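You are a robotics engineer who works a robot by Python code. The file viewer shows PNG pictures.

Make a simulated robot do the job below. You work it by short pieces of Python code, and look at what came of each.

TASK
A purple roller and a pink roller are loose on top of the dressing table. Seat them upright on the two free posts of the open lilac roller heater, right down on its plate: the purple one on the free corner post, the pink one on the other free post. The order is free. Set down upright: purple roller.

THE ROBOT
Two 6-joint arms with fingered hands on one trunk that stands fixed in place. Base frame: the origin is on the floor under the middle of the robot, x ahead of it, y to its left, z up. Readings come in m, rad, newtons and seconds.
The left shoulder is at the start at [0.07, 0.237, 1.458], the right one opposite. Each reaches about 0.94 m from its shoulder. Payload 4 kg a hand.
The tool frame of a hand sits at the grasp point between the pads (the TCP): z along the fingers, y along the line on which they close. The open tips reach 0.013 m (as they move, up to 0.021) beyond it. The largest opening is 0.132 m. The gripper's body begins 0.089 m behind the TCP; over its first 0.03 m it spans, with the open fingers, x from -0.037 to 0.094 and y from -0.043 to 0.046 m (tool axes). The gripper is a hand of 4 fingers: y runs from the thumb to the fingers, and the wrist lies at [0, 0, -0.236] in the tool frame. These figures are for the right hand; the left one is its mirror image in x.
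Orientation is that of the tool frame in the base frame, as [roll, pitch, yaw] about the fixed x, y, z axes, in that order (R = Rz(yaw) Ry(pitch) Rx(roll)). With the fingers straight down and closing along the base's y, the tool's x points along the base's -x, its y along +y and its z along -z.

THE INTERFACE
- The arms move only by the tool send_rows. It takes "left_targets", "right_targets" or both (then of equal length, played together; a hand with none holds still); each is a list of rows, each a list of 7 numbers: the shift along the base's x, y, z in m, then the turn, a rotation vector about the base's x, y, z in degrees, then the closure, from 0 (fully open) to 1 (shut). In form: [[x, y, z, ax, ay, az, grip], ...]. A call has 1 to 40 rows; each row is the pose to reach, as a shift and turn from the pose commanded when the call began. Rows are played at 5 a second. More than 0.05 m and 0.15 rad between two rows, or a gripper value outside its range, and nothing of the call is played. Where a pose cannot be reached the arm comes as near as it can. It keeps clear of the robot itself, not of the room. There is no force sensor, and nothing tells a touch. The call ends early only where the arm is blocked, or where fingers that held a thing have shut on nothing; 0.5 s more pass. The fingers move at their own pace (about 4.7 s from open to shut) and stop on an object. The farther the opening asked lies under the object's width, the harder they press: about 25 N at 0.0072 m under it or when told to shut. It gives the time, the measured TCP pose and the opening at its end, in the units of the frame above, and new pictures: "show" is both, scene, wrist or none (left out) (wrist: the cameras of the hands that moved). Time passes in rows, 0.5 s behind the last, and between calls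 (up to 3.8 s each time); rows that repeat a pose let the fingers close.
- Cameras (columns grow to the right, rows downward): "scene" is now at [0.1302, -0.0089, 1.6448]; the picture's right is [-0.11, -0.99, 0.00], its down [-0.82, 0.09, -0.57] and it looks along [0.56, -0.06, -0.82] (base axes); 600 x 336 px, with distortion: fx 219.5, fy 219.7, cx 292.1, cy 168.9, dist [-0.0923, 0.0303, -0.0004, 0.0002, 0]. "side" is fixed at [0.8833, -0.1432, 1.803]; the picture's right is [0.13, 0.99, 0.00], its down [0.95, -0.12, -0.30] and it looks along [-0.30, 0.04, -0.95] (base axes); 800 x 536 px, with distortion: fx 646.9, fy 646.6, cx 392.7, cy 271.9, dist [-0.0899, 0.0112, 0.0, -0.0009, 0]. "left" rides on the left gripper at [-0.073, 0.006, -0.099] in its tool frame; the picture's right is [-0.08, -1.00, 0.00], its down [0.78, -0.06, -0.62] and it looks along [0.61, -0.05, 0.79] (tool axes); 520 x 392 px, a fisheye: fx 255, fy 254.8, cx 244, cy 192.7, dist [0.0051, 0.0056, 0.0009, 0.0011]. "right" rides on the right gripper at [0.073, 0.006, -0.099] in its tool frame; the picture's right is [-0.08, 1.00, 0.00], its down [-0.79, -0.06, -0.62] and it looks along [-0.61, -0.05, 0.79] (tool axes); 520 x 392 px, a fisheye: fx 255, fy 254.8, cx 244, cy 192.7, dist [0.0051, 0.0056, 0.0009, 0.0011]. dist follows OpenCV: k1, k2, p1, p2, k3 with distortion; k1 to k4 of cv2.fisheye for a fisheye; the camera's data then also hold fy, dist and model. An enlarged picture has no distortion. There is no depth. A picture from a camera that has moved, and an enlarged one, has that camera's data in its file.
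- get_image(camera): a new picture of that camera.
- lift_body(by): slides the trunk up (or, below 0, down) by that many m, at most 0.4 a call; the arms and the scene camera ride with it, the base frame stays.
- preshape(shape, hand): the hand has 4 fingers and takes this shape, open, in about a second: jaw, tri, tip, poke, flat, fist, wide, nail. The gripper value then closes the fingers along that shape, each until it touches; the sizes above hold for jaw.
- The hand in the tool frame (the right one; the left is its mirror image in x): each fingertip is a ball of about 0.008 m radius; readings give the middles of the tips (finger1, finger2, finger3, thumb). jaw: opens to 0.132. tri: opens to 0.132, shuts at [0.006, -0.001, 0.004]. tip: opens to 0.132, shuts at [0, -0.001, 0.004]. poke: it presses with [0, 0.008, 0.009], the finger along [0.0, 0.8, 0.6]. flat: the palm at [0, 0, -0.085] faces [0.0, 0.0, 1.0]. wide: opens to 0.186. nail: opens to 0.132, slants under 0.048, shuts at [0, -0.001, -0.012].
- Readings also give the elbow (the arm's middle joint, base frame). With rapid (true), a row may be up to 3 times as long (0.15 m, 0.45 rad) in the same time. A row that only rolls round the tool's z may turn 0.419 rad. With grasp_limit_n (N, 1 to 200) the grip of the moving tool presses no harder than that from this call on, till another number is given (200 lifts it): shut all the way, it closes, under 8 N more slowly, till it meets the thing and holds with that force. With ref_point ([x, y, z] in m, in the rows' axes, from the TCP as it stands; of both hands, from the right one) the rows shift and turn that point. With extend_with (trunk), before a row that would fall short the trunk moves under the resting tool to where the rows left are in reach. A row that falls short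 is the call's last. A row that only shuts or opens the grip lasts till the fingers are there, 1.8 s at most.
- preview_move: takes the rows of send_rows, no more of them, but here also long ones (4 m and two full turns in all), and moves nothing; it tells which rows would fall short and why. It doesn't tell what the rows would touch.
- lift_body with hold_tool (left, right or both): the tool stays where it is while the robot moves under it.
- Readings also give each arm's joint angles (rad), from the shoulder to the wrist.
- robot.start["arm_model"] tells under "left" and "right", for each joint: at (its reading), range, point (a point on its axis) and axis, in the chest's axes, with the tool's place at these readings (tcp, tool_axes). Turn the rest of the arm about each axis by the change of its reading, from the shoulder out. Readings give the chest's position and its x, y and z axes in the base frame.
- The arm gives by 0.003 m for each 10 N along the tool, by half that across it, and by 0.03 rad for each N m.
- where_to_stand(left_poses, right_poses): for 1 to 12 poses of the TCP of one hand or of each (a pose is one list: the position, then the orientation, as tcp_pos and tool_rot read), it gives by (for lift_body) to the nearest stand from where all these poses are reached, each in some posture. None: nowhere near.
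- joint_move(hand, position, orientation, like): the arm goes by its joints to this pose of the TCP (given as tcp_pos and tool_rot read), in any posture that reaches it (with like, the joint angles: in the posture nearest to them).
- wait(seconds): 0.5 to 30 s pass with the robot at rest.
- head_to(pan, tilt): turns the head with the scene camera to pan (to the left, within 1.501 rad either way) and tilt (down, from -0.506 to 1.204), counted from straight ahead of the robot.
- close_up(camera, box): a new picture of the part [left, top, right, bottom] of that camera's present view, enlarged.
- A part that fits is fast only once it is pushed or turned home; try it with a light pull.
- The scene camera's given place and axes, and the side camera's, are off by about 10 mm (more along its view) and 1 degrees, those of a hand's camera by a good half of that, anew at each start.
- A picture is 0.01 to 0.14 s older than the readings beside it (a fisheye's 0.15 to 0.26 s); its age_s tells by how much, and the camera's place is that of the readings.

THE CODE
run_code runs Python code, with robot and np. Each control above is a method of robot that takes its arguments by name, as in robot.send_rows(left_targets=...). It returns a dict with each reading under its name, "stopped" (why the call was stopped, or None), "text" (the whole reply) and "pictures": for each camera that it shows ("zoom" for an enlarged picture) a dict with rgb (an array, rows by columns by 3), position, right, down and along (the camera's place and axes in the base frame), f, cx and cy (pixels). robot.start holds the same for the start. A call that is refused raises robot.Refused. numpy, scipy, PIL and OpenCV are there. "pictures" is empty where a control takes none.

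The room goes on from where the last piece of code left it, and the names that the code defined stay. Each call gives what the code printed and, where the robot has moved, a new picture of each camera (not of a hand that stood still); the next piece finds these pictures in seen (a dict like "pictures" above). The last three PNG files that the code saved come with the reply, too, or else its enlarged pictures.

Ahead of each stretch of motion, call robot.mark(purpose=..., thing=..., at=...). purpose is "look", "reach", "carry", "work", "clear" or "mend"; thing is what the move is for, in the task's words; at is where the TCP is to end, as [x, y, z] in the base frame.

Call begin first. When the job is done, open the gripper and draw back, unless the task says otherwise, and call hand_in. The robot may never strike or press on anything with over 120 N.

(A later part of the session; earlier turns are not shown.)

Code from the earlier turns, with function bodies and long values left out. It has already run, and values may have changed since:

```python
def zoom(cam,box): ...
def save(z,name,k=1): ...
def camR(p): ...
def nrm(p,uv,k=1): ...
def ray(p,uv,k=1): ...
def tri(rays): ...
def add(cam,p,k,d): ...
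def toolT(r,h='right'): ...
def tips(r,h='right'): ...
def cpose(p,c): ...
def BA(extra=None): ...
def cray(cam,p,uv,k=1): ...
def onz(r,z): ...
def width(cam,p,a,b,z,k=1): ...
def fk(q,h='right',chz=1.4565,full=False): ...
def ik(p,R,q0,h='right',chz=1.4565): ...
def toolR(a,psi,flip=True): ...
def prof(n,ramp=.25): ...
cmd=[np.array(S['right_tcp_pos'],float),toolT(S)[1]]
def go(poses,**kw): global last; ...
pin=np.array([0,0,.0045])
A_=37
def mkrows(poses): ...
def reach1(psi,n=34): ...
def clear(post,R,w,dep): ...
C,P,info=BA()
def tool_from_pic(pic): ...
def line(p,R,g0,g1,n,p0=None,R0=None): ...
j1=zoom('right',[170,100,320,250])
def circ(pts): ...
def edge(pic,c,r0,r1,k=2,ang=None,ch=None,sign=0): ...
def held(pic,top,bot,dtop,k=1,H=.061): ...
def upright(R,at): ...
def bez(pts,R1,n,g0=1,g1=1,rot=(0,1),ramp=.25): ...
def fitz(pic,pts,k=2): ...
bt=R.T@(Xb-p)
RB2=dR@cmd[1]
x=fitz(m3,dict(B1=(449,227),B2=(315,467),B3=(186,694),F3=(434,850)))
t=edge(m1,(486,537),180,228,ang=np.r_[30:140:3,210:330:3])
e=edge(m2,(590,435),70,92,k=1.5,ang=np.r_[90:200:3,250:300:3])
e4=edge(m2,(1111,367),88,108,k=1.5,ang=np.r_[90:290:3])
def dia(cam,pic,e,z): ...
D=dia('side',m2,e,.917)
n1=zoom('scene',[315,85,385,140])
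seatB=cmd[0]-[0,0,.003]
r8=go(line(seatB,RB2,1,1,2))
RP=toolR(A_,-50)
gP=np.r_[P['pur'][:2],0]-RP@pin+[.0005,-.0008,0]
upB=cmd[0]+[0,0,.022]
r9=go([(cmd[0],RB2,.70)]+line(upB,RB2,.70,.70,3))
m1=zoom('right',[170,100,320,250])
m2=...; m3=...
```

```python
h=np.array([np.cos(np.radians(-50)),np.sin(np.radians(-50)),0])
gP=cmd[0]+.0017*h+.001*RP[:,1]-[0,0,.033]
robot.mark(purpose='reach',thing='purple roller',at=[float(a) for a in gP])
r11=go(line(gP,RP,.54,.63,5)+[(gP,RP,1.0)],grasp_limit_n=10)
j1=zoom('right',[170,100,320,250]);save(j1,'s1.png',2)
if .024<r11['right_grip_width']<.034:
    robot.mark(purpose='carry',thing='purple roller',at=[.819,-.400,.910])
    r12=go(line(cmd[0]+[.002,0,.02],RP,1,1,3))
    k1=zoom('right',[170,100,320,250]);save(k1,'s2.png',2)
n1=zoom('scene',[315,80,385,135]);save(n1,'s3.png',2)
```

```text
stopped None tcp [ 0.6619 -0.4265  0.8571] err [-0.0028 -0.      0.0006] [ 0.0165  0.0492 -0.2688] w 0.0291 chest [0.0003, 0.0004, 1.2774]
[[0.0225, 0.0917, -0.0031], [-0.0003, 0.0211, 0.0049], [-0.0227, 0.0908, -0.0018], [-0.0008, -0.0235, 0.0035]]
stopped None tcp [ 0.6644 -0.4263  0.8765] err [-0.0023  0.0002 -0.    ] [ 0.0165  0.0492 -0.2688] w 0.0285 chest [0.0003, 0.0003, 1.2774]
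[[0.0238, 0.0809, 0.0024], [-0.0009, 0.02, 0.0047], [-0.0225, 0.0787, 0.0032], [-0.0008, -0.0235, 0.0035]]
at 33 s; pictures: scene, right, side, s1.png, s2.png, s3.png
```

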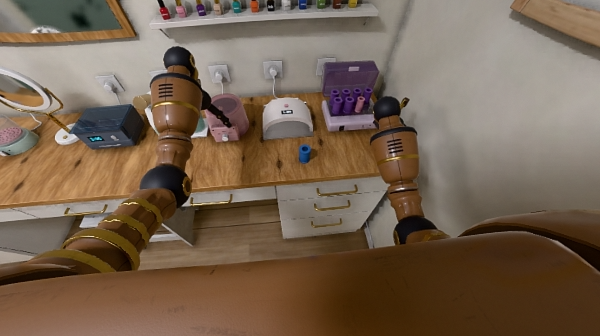

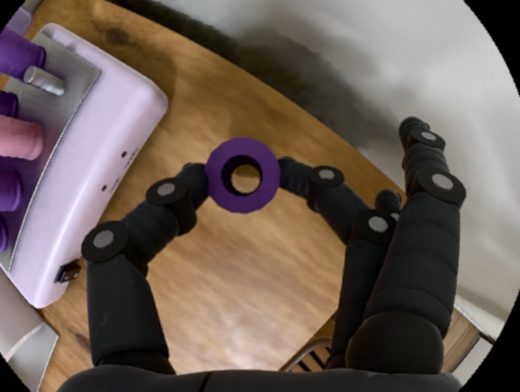

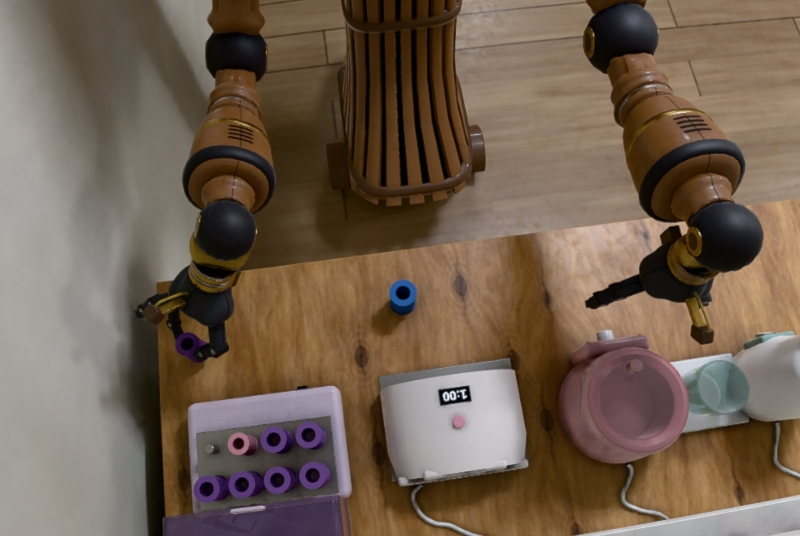

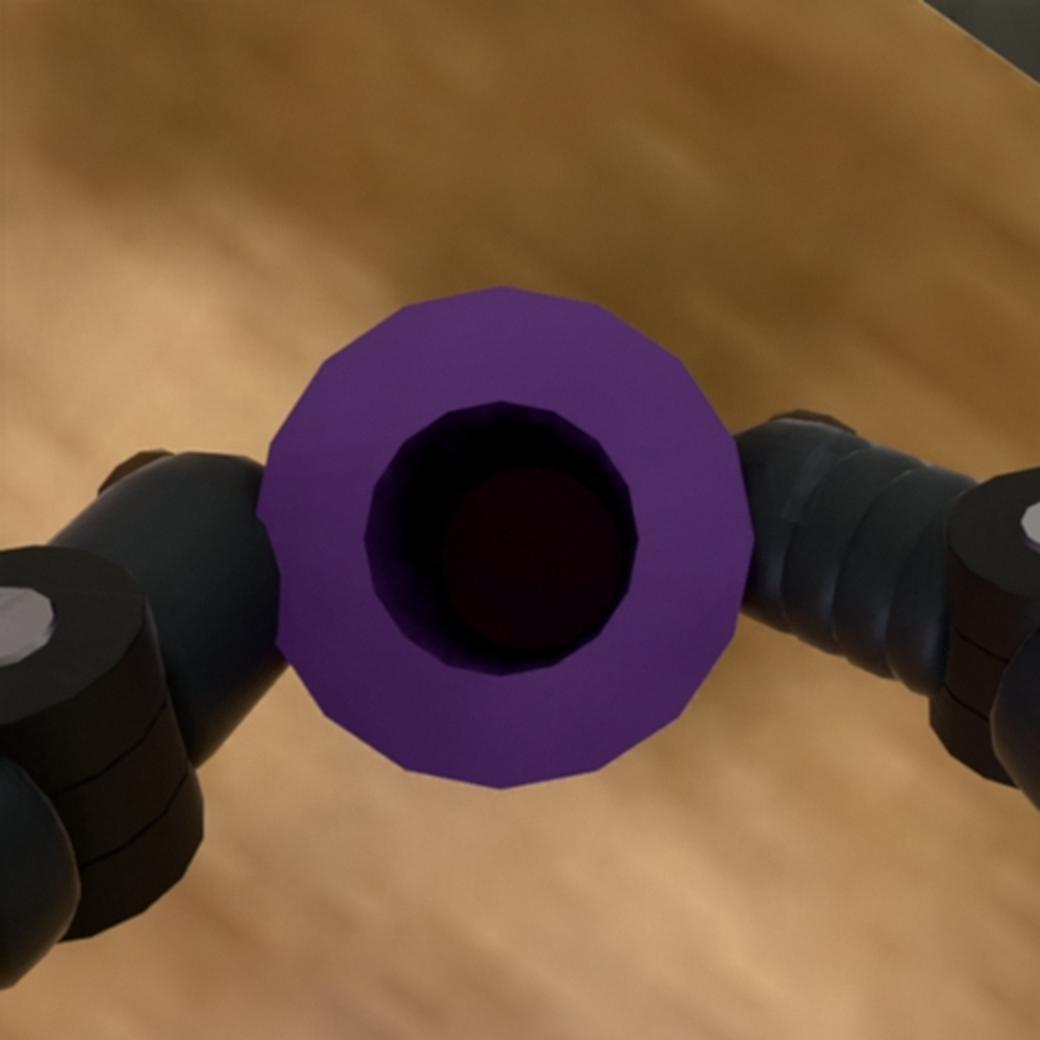

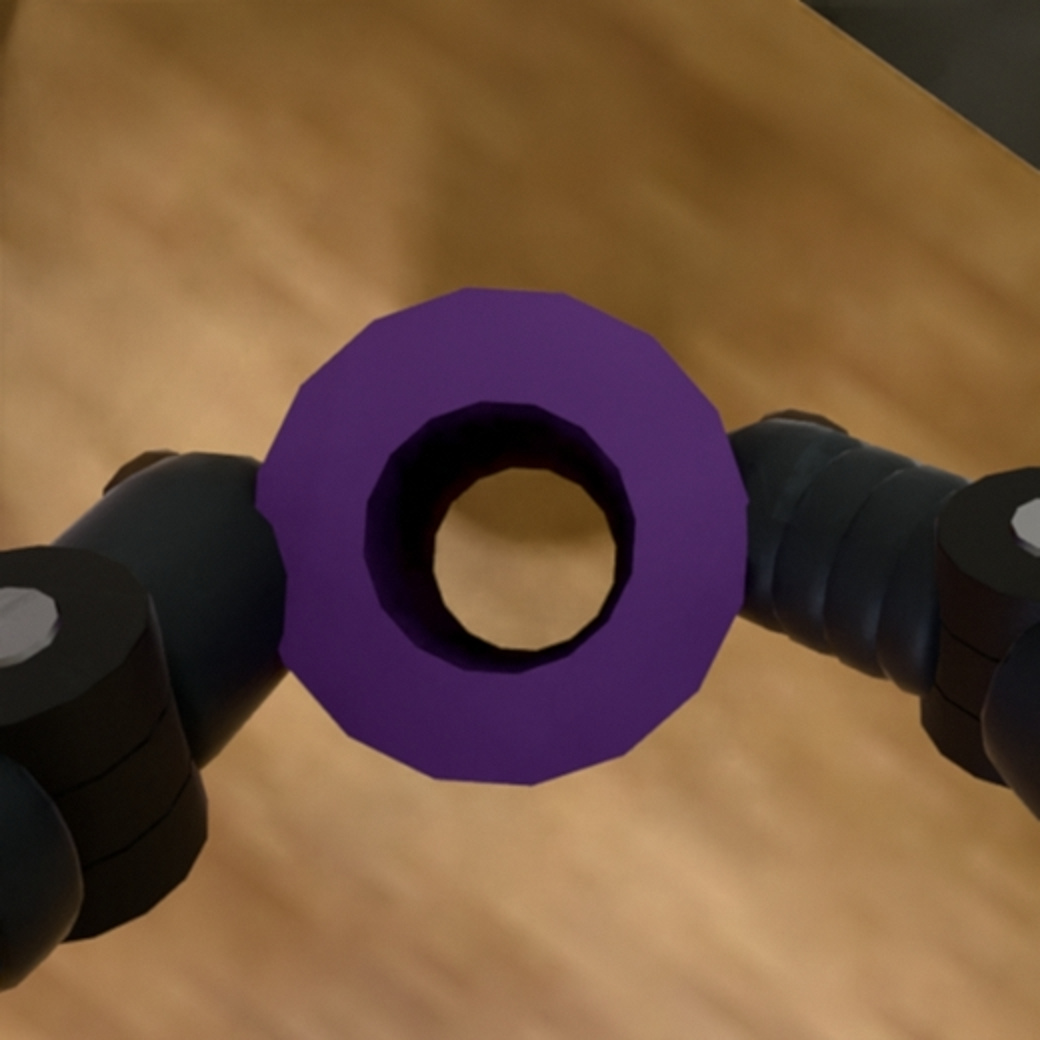

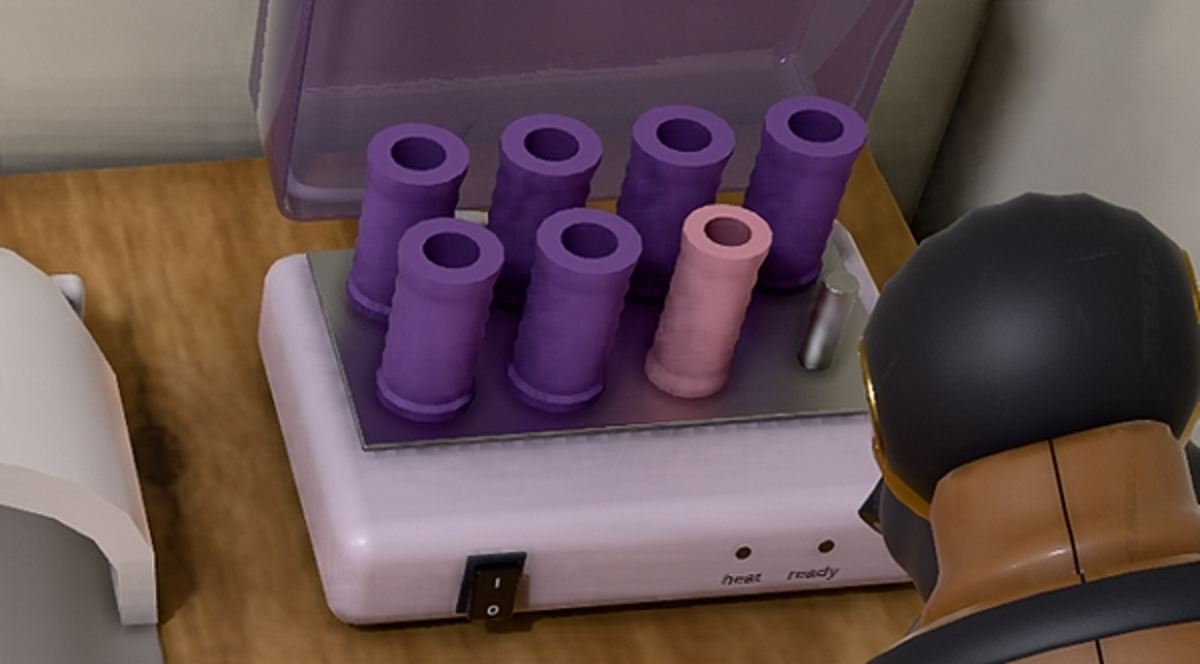

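```python
ANG=np.r_[30:140:3,210:330:3]
DP=.0362
def purple(pic):
    t=edge(pic,(500,537),222,275,ang=ANG);b=edge(pic,(525,559),75,108,sign=-1);print(t,b)
    Xt,Xb,ax=held(pic,t[0],b[0],DP*pic['f']/t[1]/2);print(Xt,Xb,ax,np.degrees(np.arccos(ax[2])));return Xt,Xb,ax
print(edge(j1,(500,537),222,275,ang=ANG))
Xt,Xb,ax=purple(k1)
p,R=tool_from_pic(k1);bt=R.T@(Xb-p);at=R.T@ax
RA=upright(toolR(A_,-51),at)
pA=np.array([.8238,-.4013,.901])-RA@bt
poses=bez([cmd[0],cmd[0]+[.012,0,.08],pA+[-.09,-.01,.008],pA],RA,15,rot=(.2,1))
print(np.array([a[0]+a[1]@bt for a in poses]))
pv=robot.preview_move(right_targets=mkrows(poses+[(pA-[0,0,.052],RA,1)]))['text'];print(pv)
if pv.startswith('every'):
    robot.mark(purpose='carry',thing='purple roller',at=[float(a) for a in pA])
    r13=go(poses)
    m1=zoom('right',[170,100,320,250]);m2=zoom('side',[160,385,320,492]);m3=zoom('right',[110,50,350,290])
    save(m1,'s1.png',2);save(m2,'s2.png',1.5);save(m3,'s3.png',2)
```

```text
(array([250.7899, 268.3535]), np.float64(124.22834423152881))
(array([249.8642, 267.7929]), np.float64(124.02101264330987)) (array([261.827 , 279.0975]), np.float64(45.43772106320962))
[ 0.6661 -0.4283  0.8818] [ 0.6663 -0.4278  0.8207] [-0.0043 -0.0086  1.    ] 0.5491324661737601
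[[ 0.6702 -0.4258  0.8218]
 [ 0.6715 -0.4257  0.8289]
 [ 0.6744 -0.4254  0.8404]
 [ 0.6802 -0.4244  0.8561]
 [ 0.6893 -0.4227  0.8713]
 [ 0.7018 -0.4203  0.8838]
 [ 0.7168 -0.4173  0.8929]
 [ 0.7335 -0.4142  0.8986]
 [ 0.7508 -0.4112  0.9018]
 [ 0.7684 -0.4085  0.9031]
 [ 0.786  -0.4059  0.9032]
 [ 0.8026 -0.4038  0.9026]
 [ 0.8144 -0.4023  0.9018]
 [ 0.8214 -0.4016  0.9012]
 [ 0.8238 -0.4013  0.901 ]]
every row is in reach
right fingertips at the last pose, as now bent (base frame): [[0.769, -0.467, 0.919], [0.806, -0.415, 0.903], [0.747, -0.438, 0.891], [0.839, -0.387, 0.904]]
stopped None tcp [ 0.8196 -0.3998  0.9594] err [-0.0012  0.0016  0.0013] [0.1087 0.2308 0.0174] w 0.0285 chest [0.0005, 0.0005, 1.2774]
[[0.0231, 0.0781, 0.0037], [-0.0009, 0.02, 0.0047], [-0.024, 0.076, 0.003], [-0.0008, -0.0235, 0.0035]]
at 36 s; pictures: scene, right, side, s1.png, s2.png, s3.png
```

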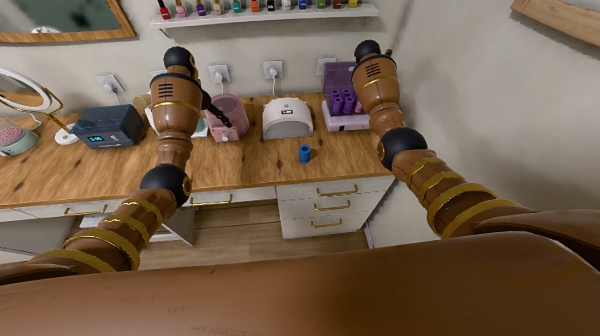

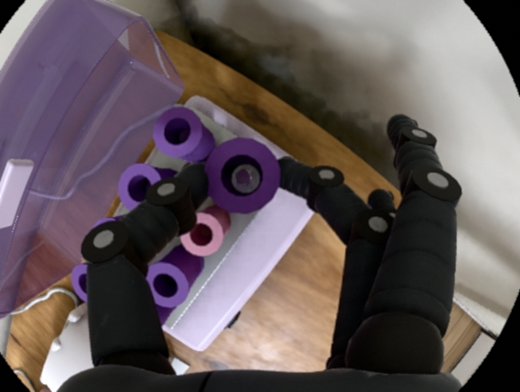

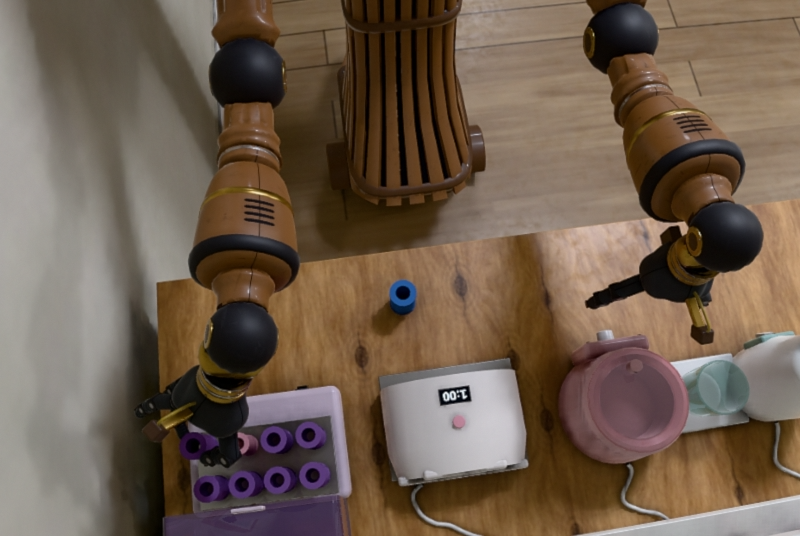

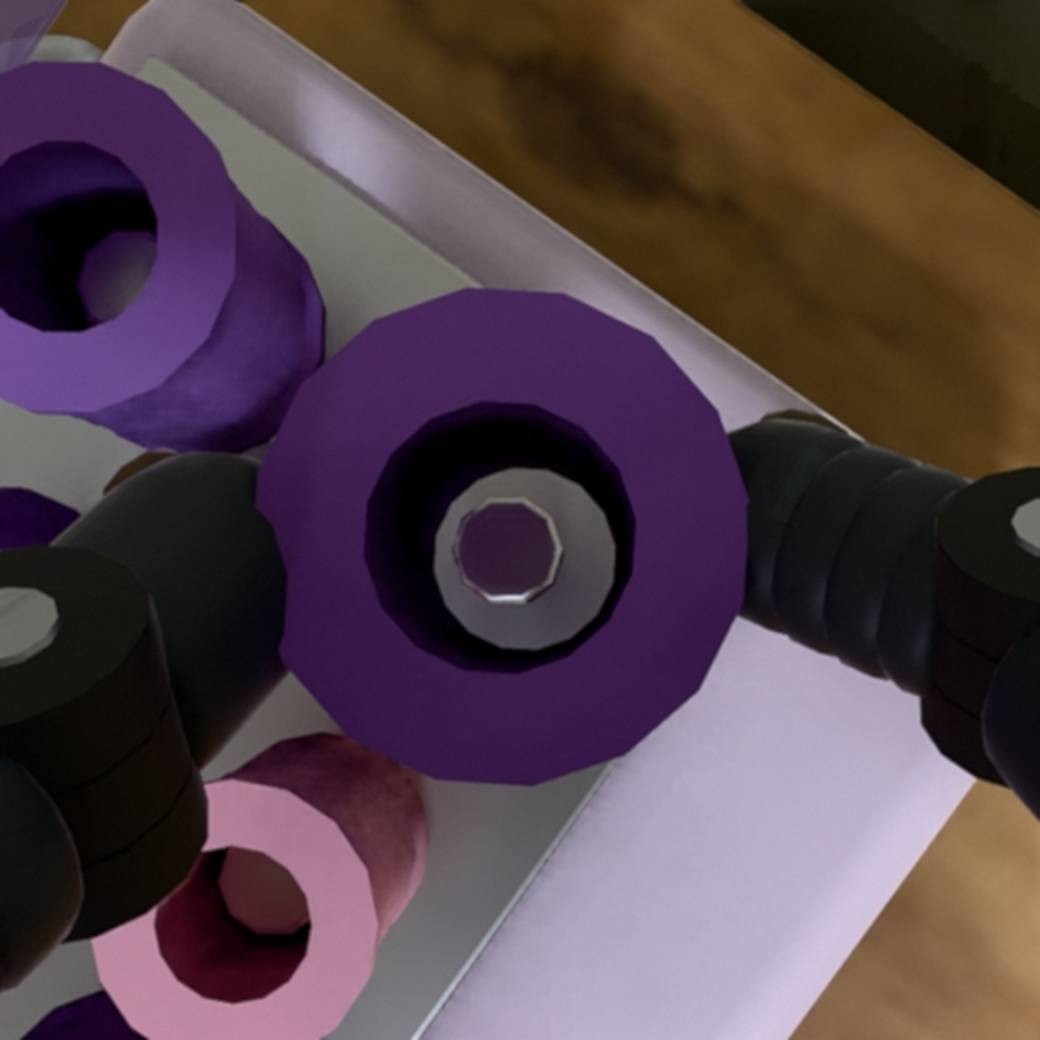

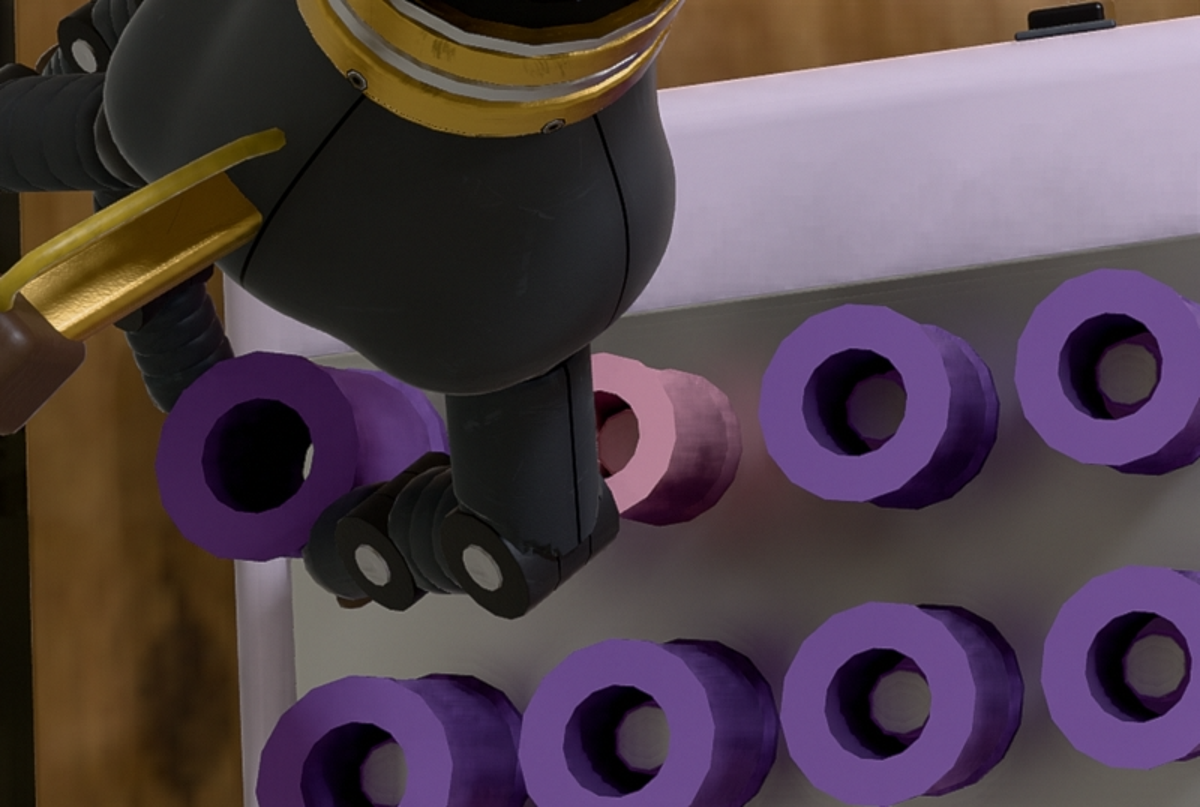

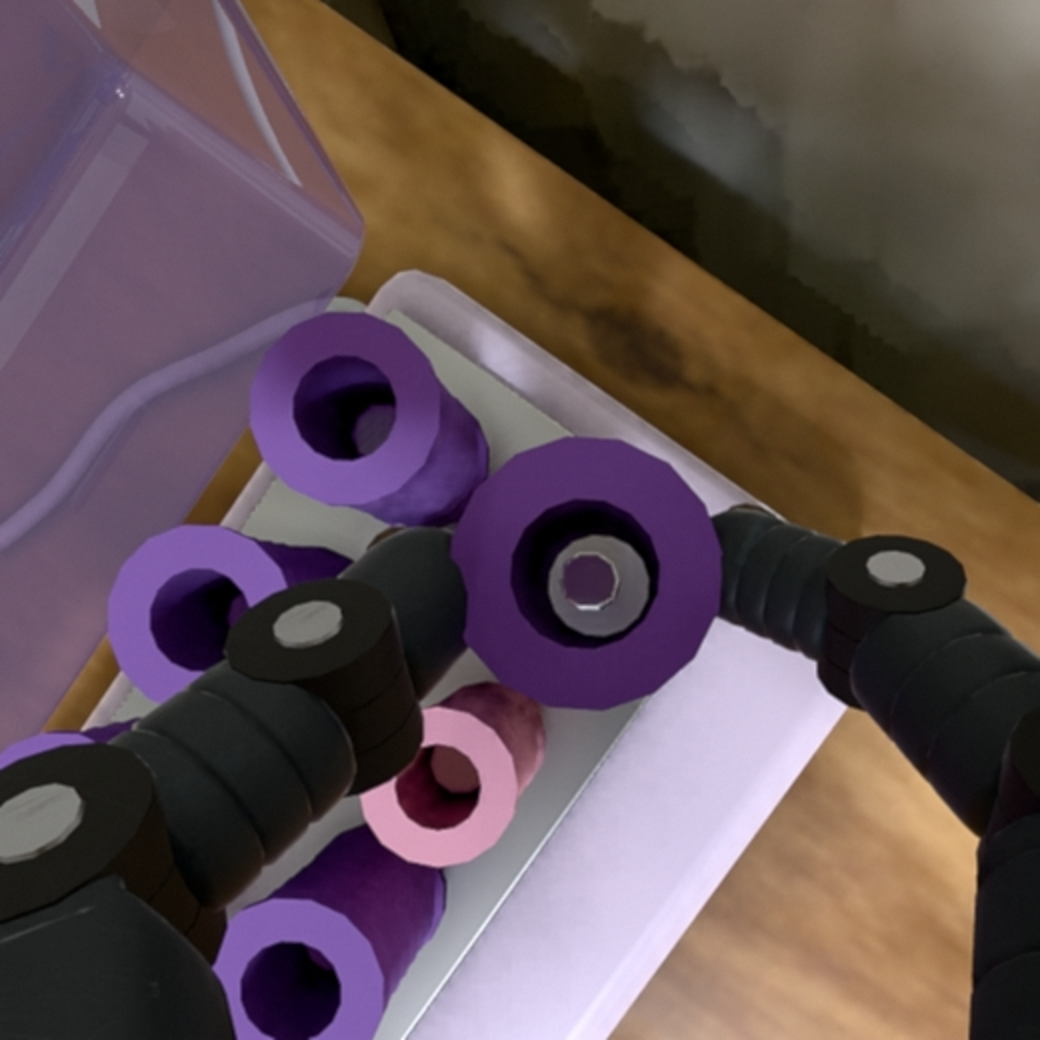

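```python
Xt,Xb,ax=purple(m1)
x=fitz(m3,dict(B1=(345,408),B2=(201,619),F3=(291,990)))
post=onz(cray('right',m1,(509,550),2),P['pA'][2]+x[2]);d=post-Xb;print(post,d,'top diff',Xt[2]-P['F3'][2]-x[2])
assert np.linalg.norm(d[:2])<.004
pal=cmd[0]+[d[0],d[1]-.0004,0]
seatA=pal-[0,0,.0498]
robot.mark(purpose='carry',thing='purple roller',at=[float(a) for a in seatA])
r14=go(line(pal-[0,0,.005],RA,1,1,2)+[(pal-[0,0,z],RA,1) for z in (.009,.014,.020,.027,.034,.040,.045,.048,.0498)])
m1=zoom('right',[170,100,320,250]);m2=zoom('side',[160,385,320,492]);n1=zoom('scene',[315,80,385,135])
save(m1,'s1.png',2);save(m2,'s2.png',1.5);save(n1,'s3.png',2)
print(edge(m1,(500,537),222,275,ang=ANG))
```

```text
(array([249.6098, 267.9269]), np.float64(124.14265588976275)) (array([261.8603, 278.9415]), np.float64(45.406216979246494))
[ 0.8216 -0.4017  0.9643] [ 0.8214 -0.4017  0.9033] [ 0.0037 -0.0005  1.    ] 0.2112295912519303
[ 0.0019 -0.0004  0.    ] 9.329923496038787e-05
[ 0.8239 -0.4015  0.8914] [ 0.0025  0.0002 -0.0119] top diff 0.04726706231409122
stopped None tcp [ 0.822  -0.4017  0.9109] err [-0.0013 -0.0001  0.0026] [0.1087 0.2308 0.0174] w 0.0285 chest [0.0001, 0.0005, 1.2774]
[[0.0231, 0.0781, 0.0037], [-0.0009, 0.02, 0.0047], [-0.024, 0.076, 0.003], [-0.0008, -0.0235, 0.0035]]
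(array([249.7322, 267.9374]), np.float64(124.13069749270076))
at 39 s; pictures: scene, right, side, s1.png, s2.png, s3.png
```

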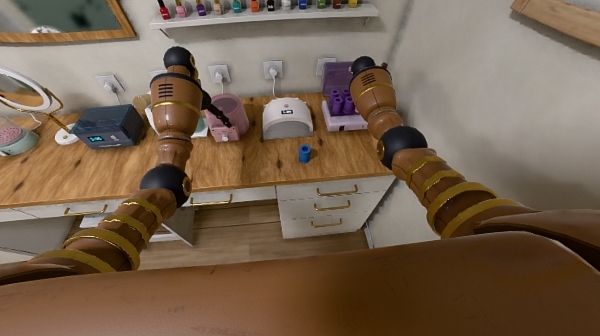

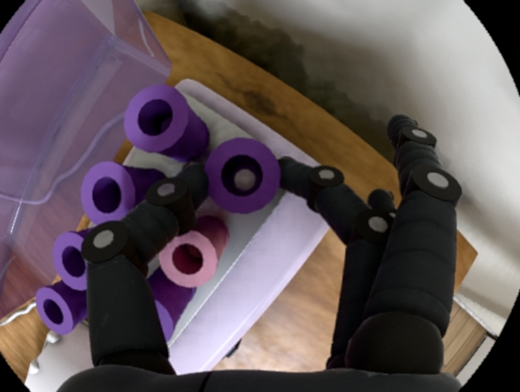

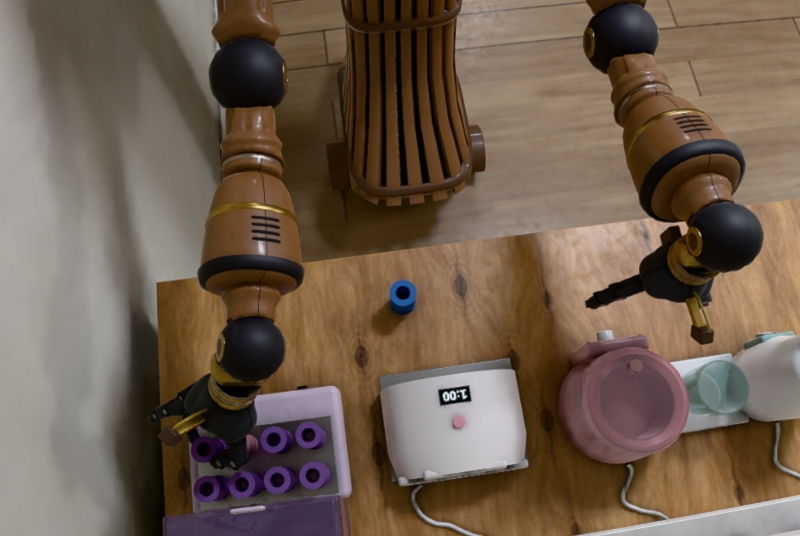

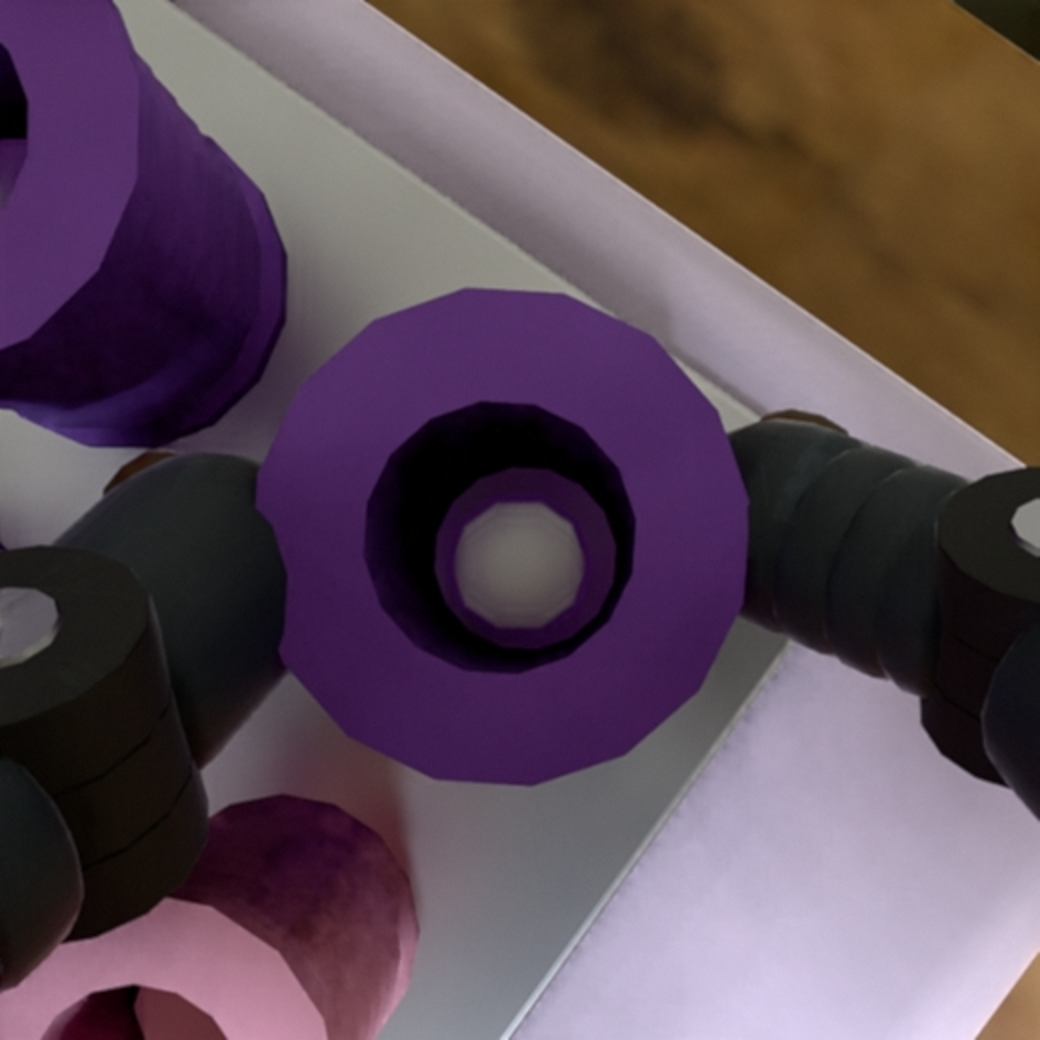

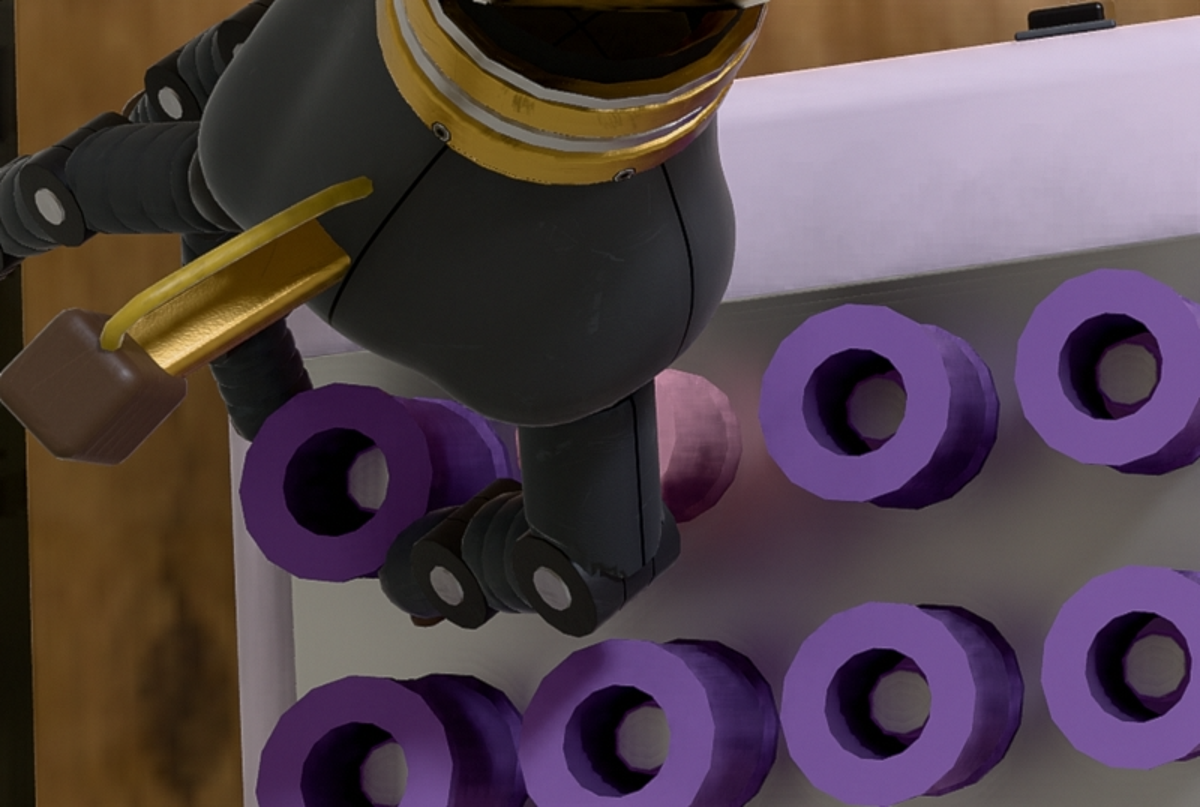

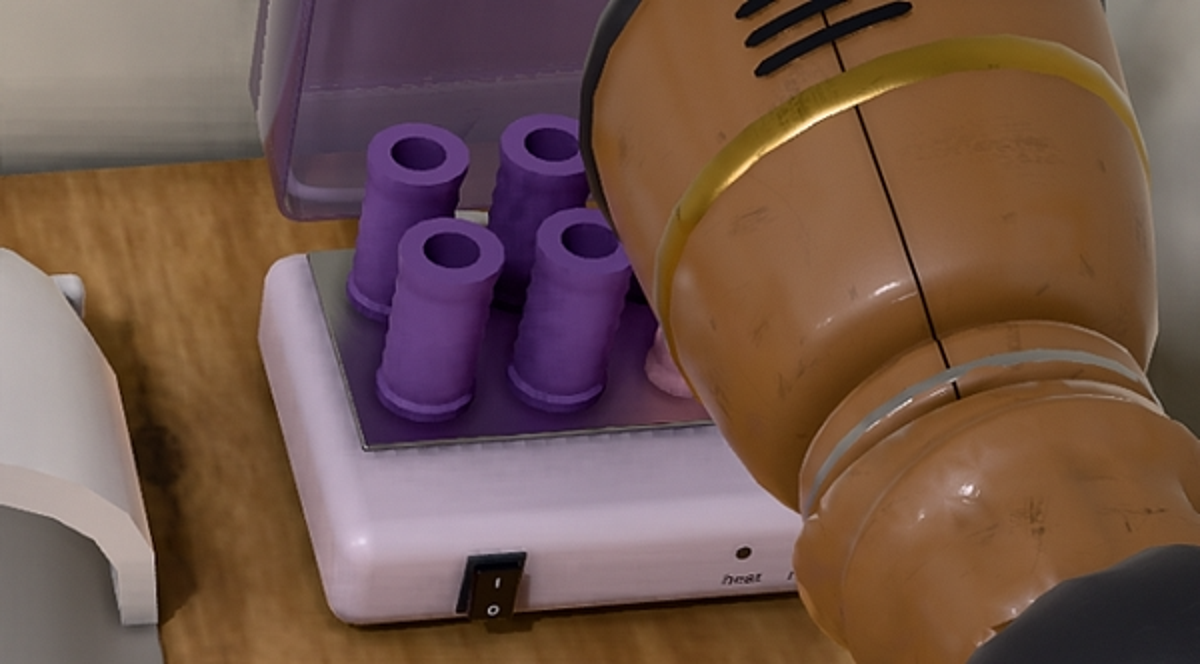

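```python
end=np.array([.63,-.415,.95])
robot.mark(purpose='clear',thing='purple roller',at=[float(a) for a in end])
upA=cmd[0]+[0,0,.022]
back=bez([upA,upA+[-.005,0,.025],end+[.09,0,.005],end],RA,11,ramp=.25)
back=[(p,R,float(.65*np.clip(1-(i-1)/9,0,1))) for i,(p,R,g) in enumerate(back)]
r15=go([(cmd[0],RA,.65)]+[(cmd[0]+[0,0,z],RA,.65) for z in (.004,.013,.022)]+back)
if r15['right_grip_width']<.125: print(robot.wait(seconds=1.0)['right_grip_width'])
m2=zoom('side',[170,385,360,525]);n1=zoom('scene',[315,80,385,135])
save(m2,'s1.png',1.5);save(n1,'s2.png',2)
```

```text
stopped None tcp [ 0.6267 -0.415   0.9493] err [-0.0033  0.     -0.0007] [0.2247 0.0899 0.2132] w 0.1305 chest [0.0004, 0.0004, 1.2774]
[[0.0229, 0.1021, -0.0124], [-0.0003, 0.0733, 0.0057], [-0.0231, 0.103, -0.0128], [-0.0005, -0.0744, 0.004]]
at 43 s; pictures: scene, right, side, s1.png, s2.png
```

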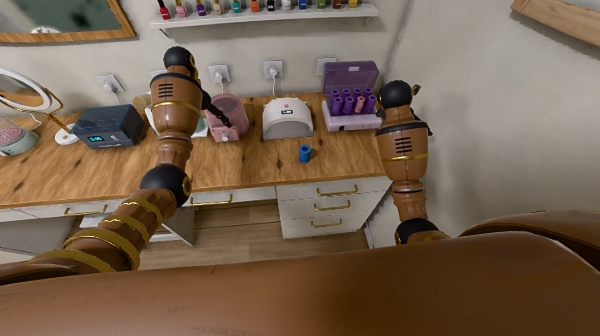

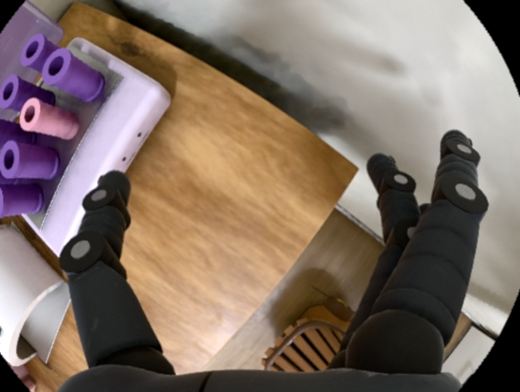

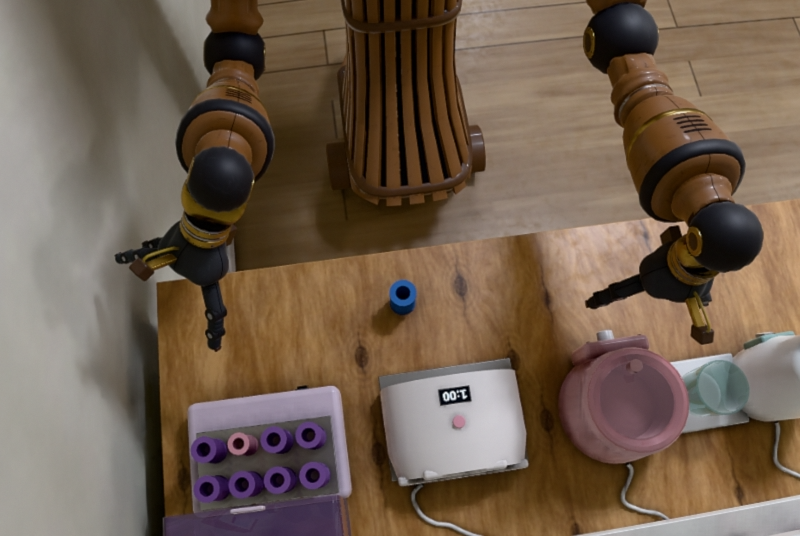

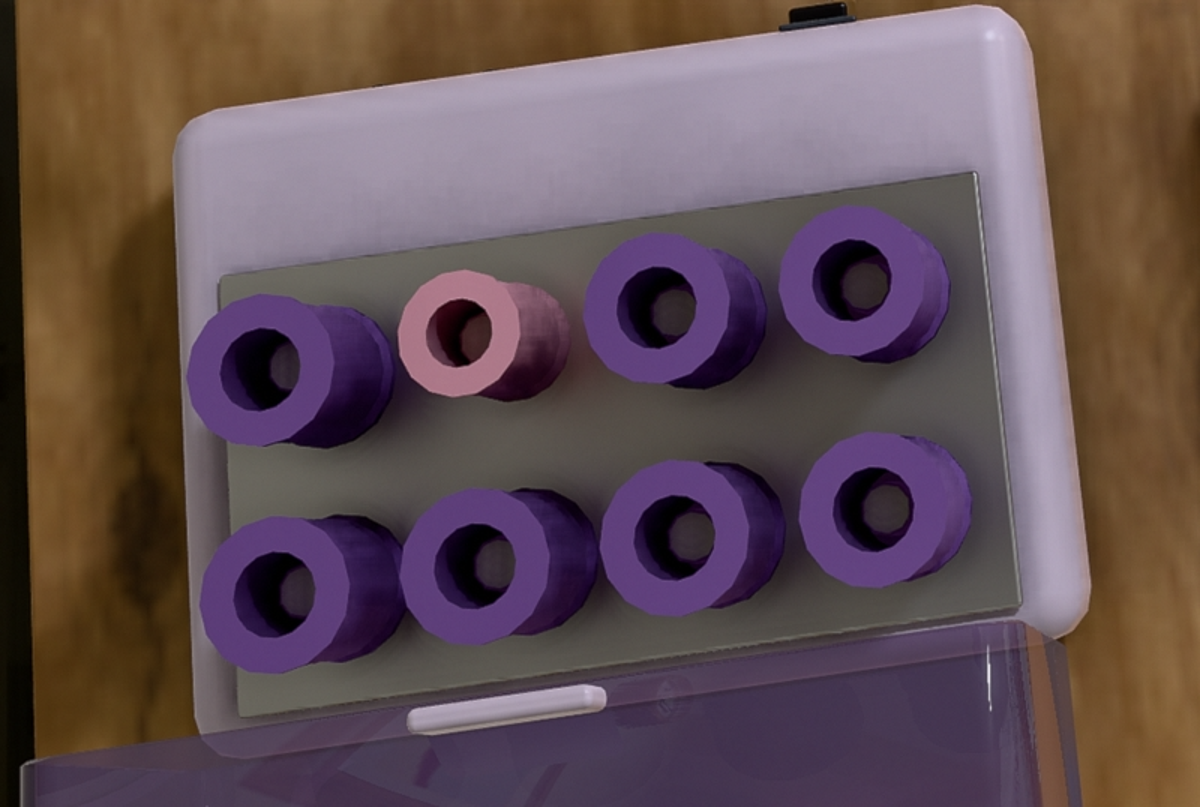

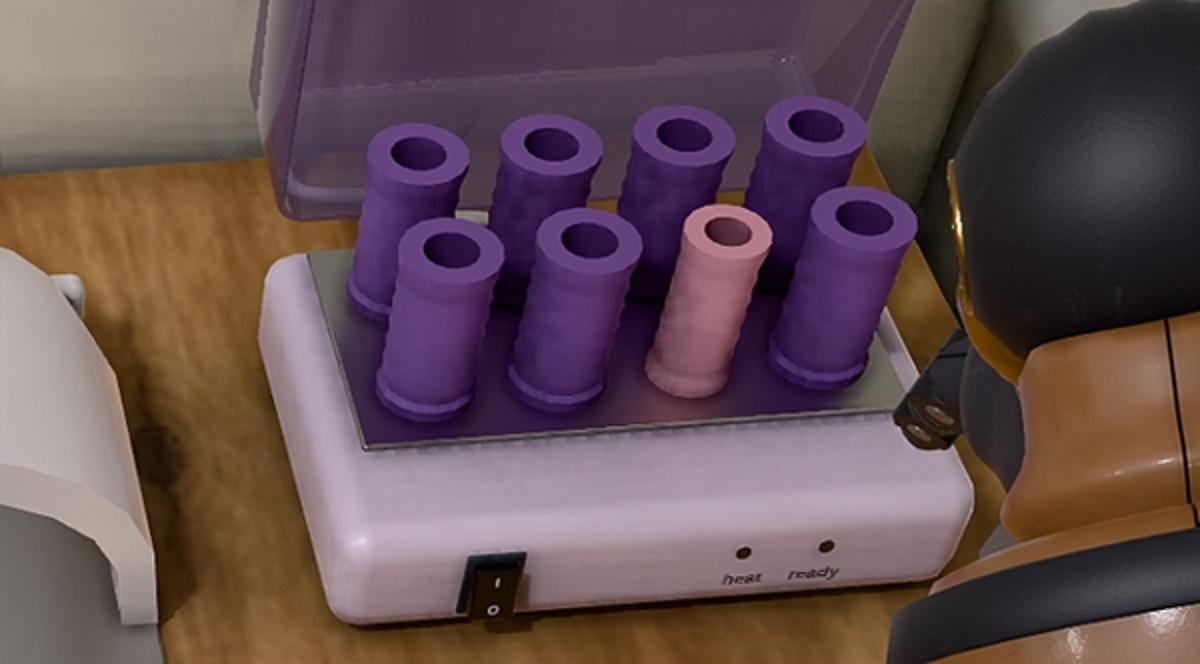

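```python
for n,a,b in (('purple',(261,369),(864,217)),('pink',(459,333),(729,231)),('F3',(657,307),(590,241)),('F4',(852,280),(452,250))):
    print(n,tri([cray('side',m2,a,1.5),cray('scene',n1,b,2)])[0])
```

```text
purple [ 0.8238 -0.4022  0.9162]
pink [ 0.8219 -0.354   0.9159]
F3 [ 0.8224 -0.3057  0.9156]
F4 [ 0.8226 -0.2577  0.9158]
at 43 s; pictures: none, as the robot has not moved
```

Request:
hand_in()

```text
Handed in.
```

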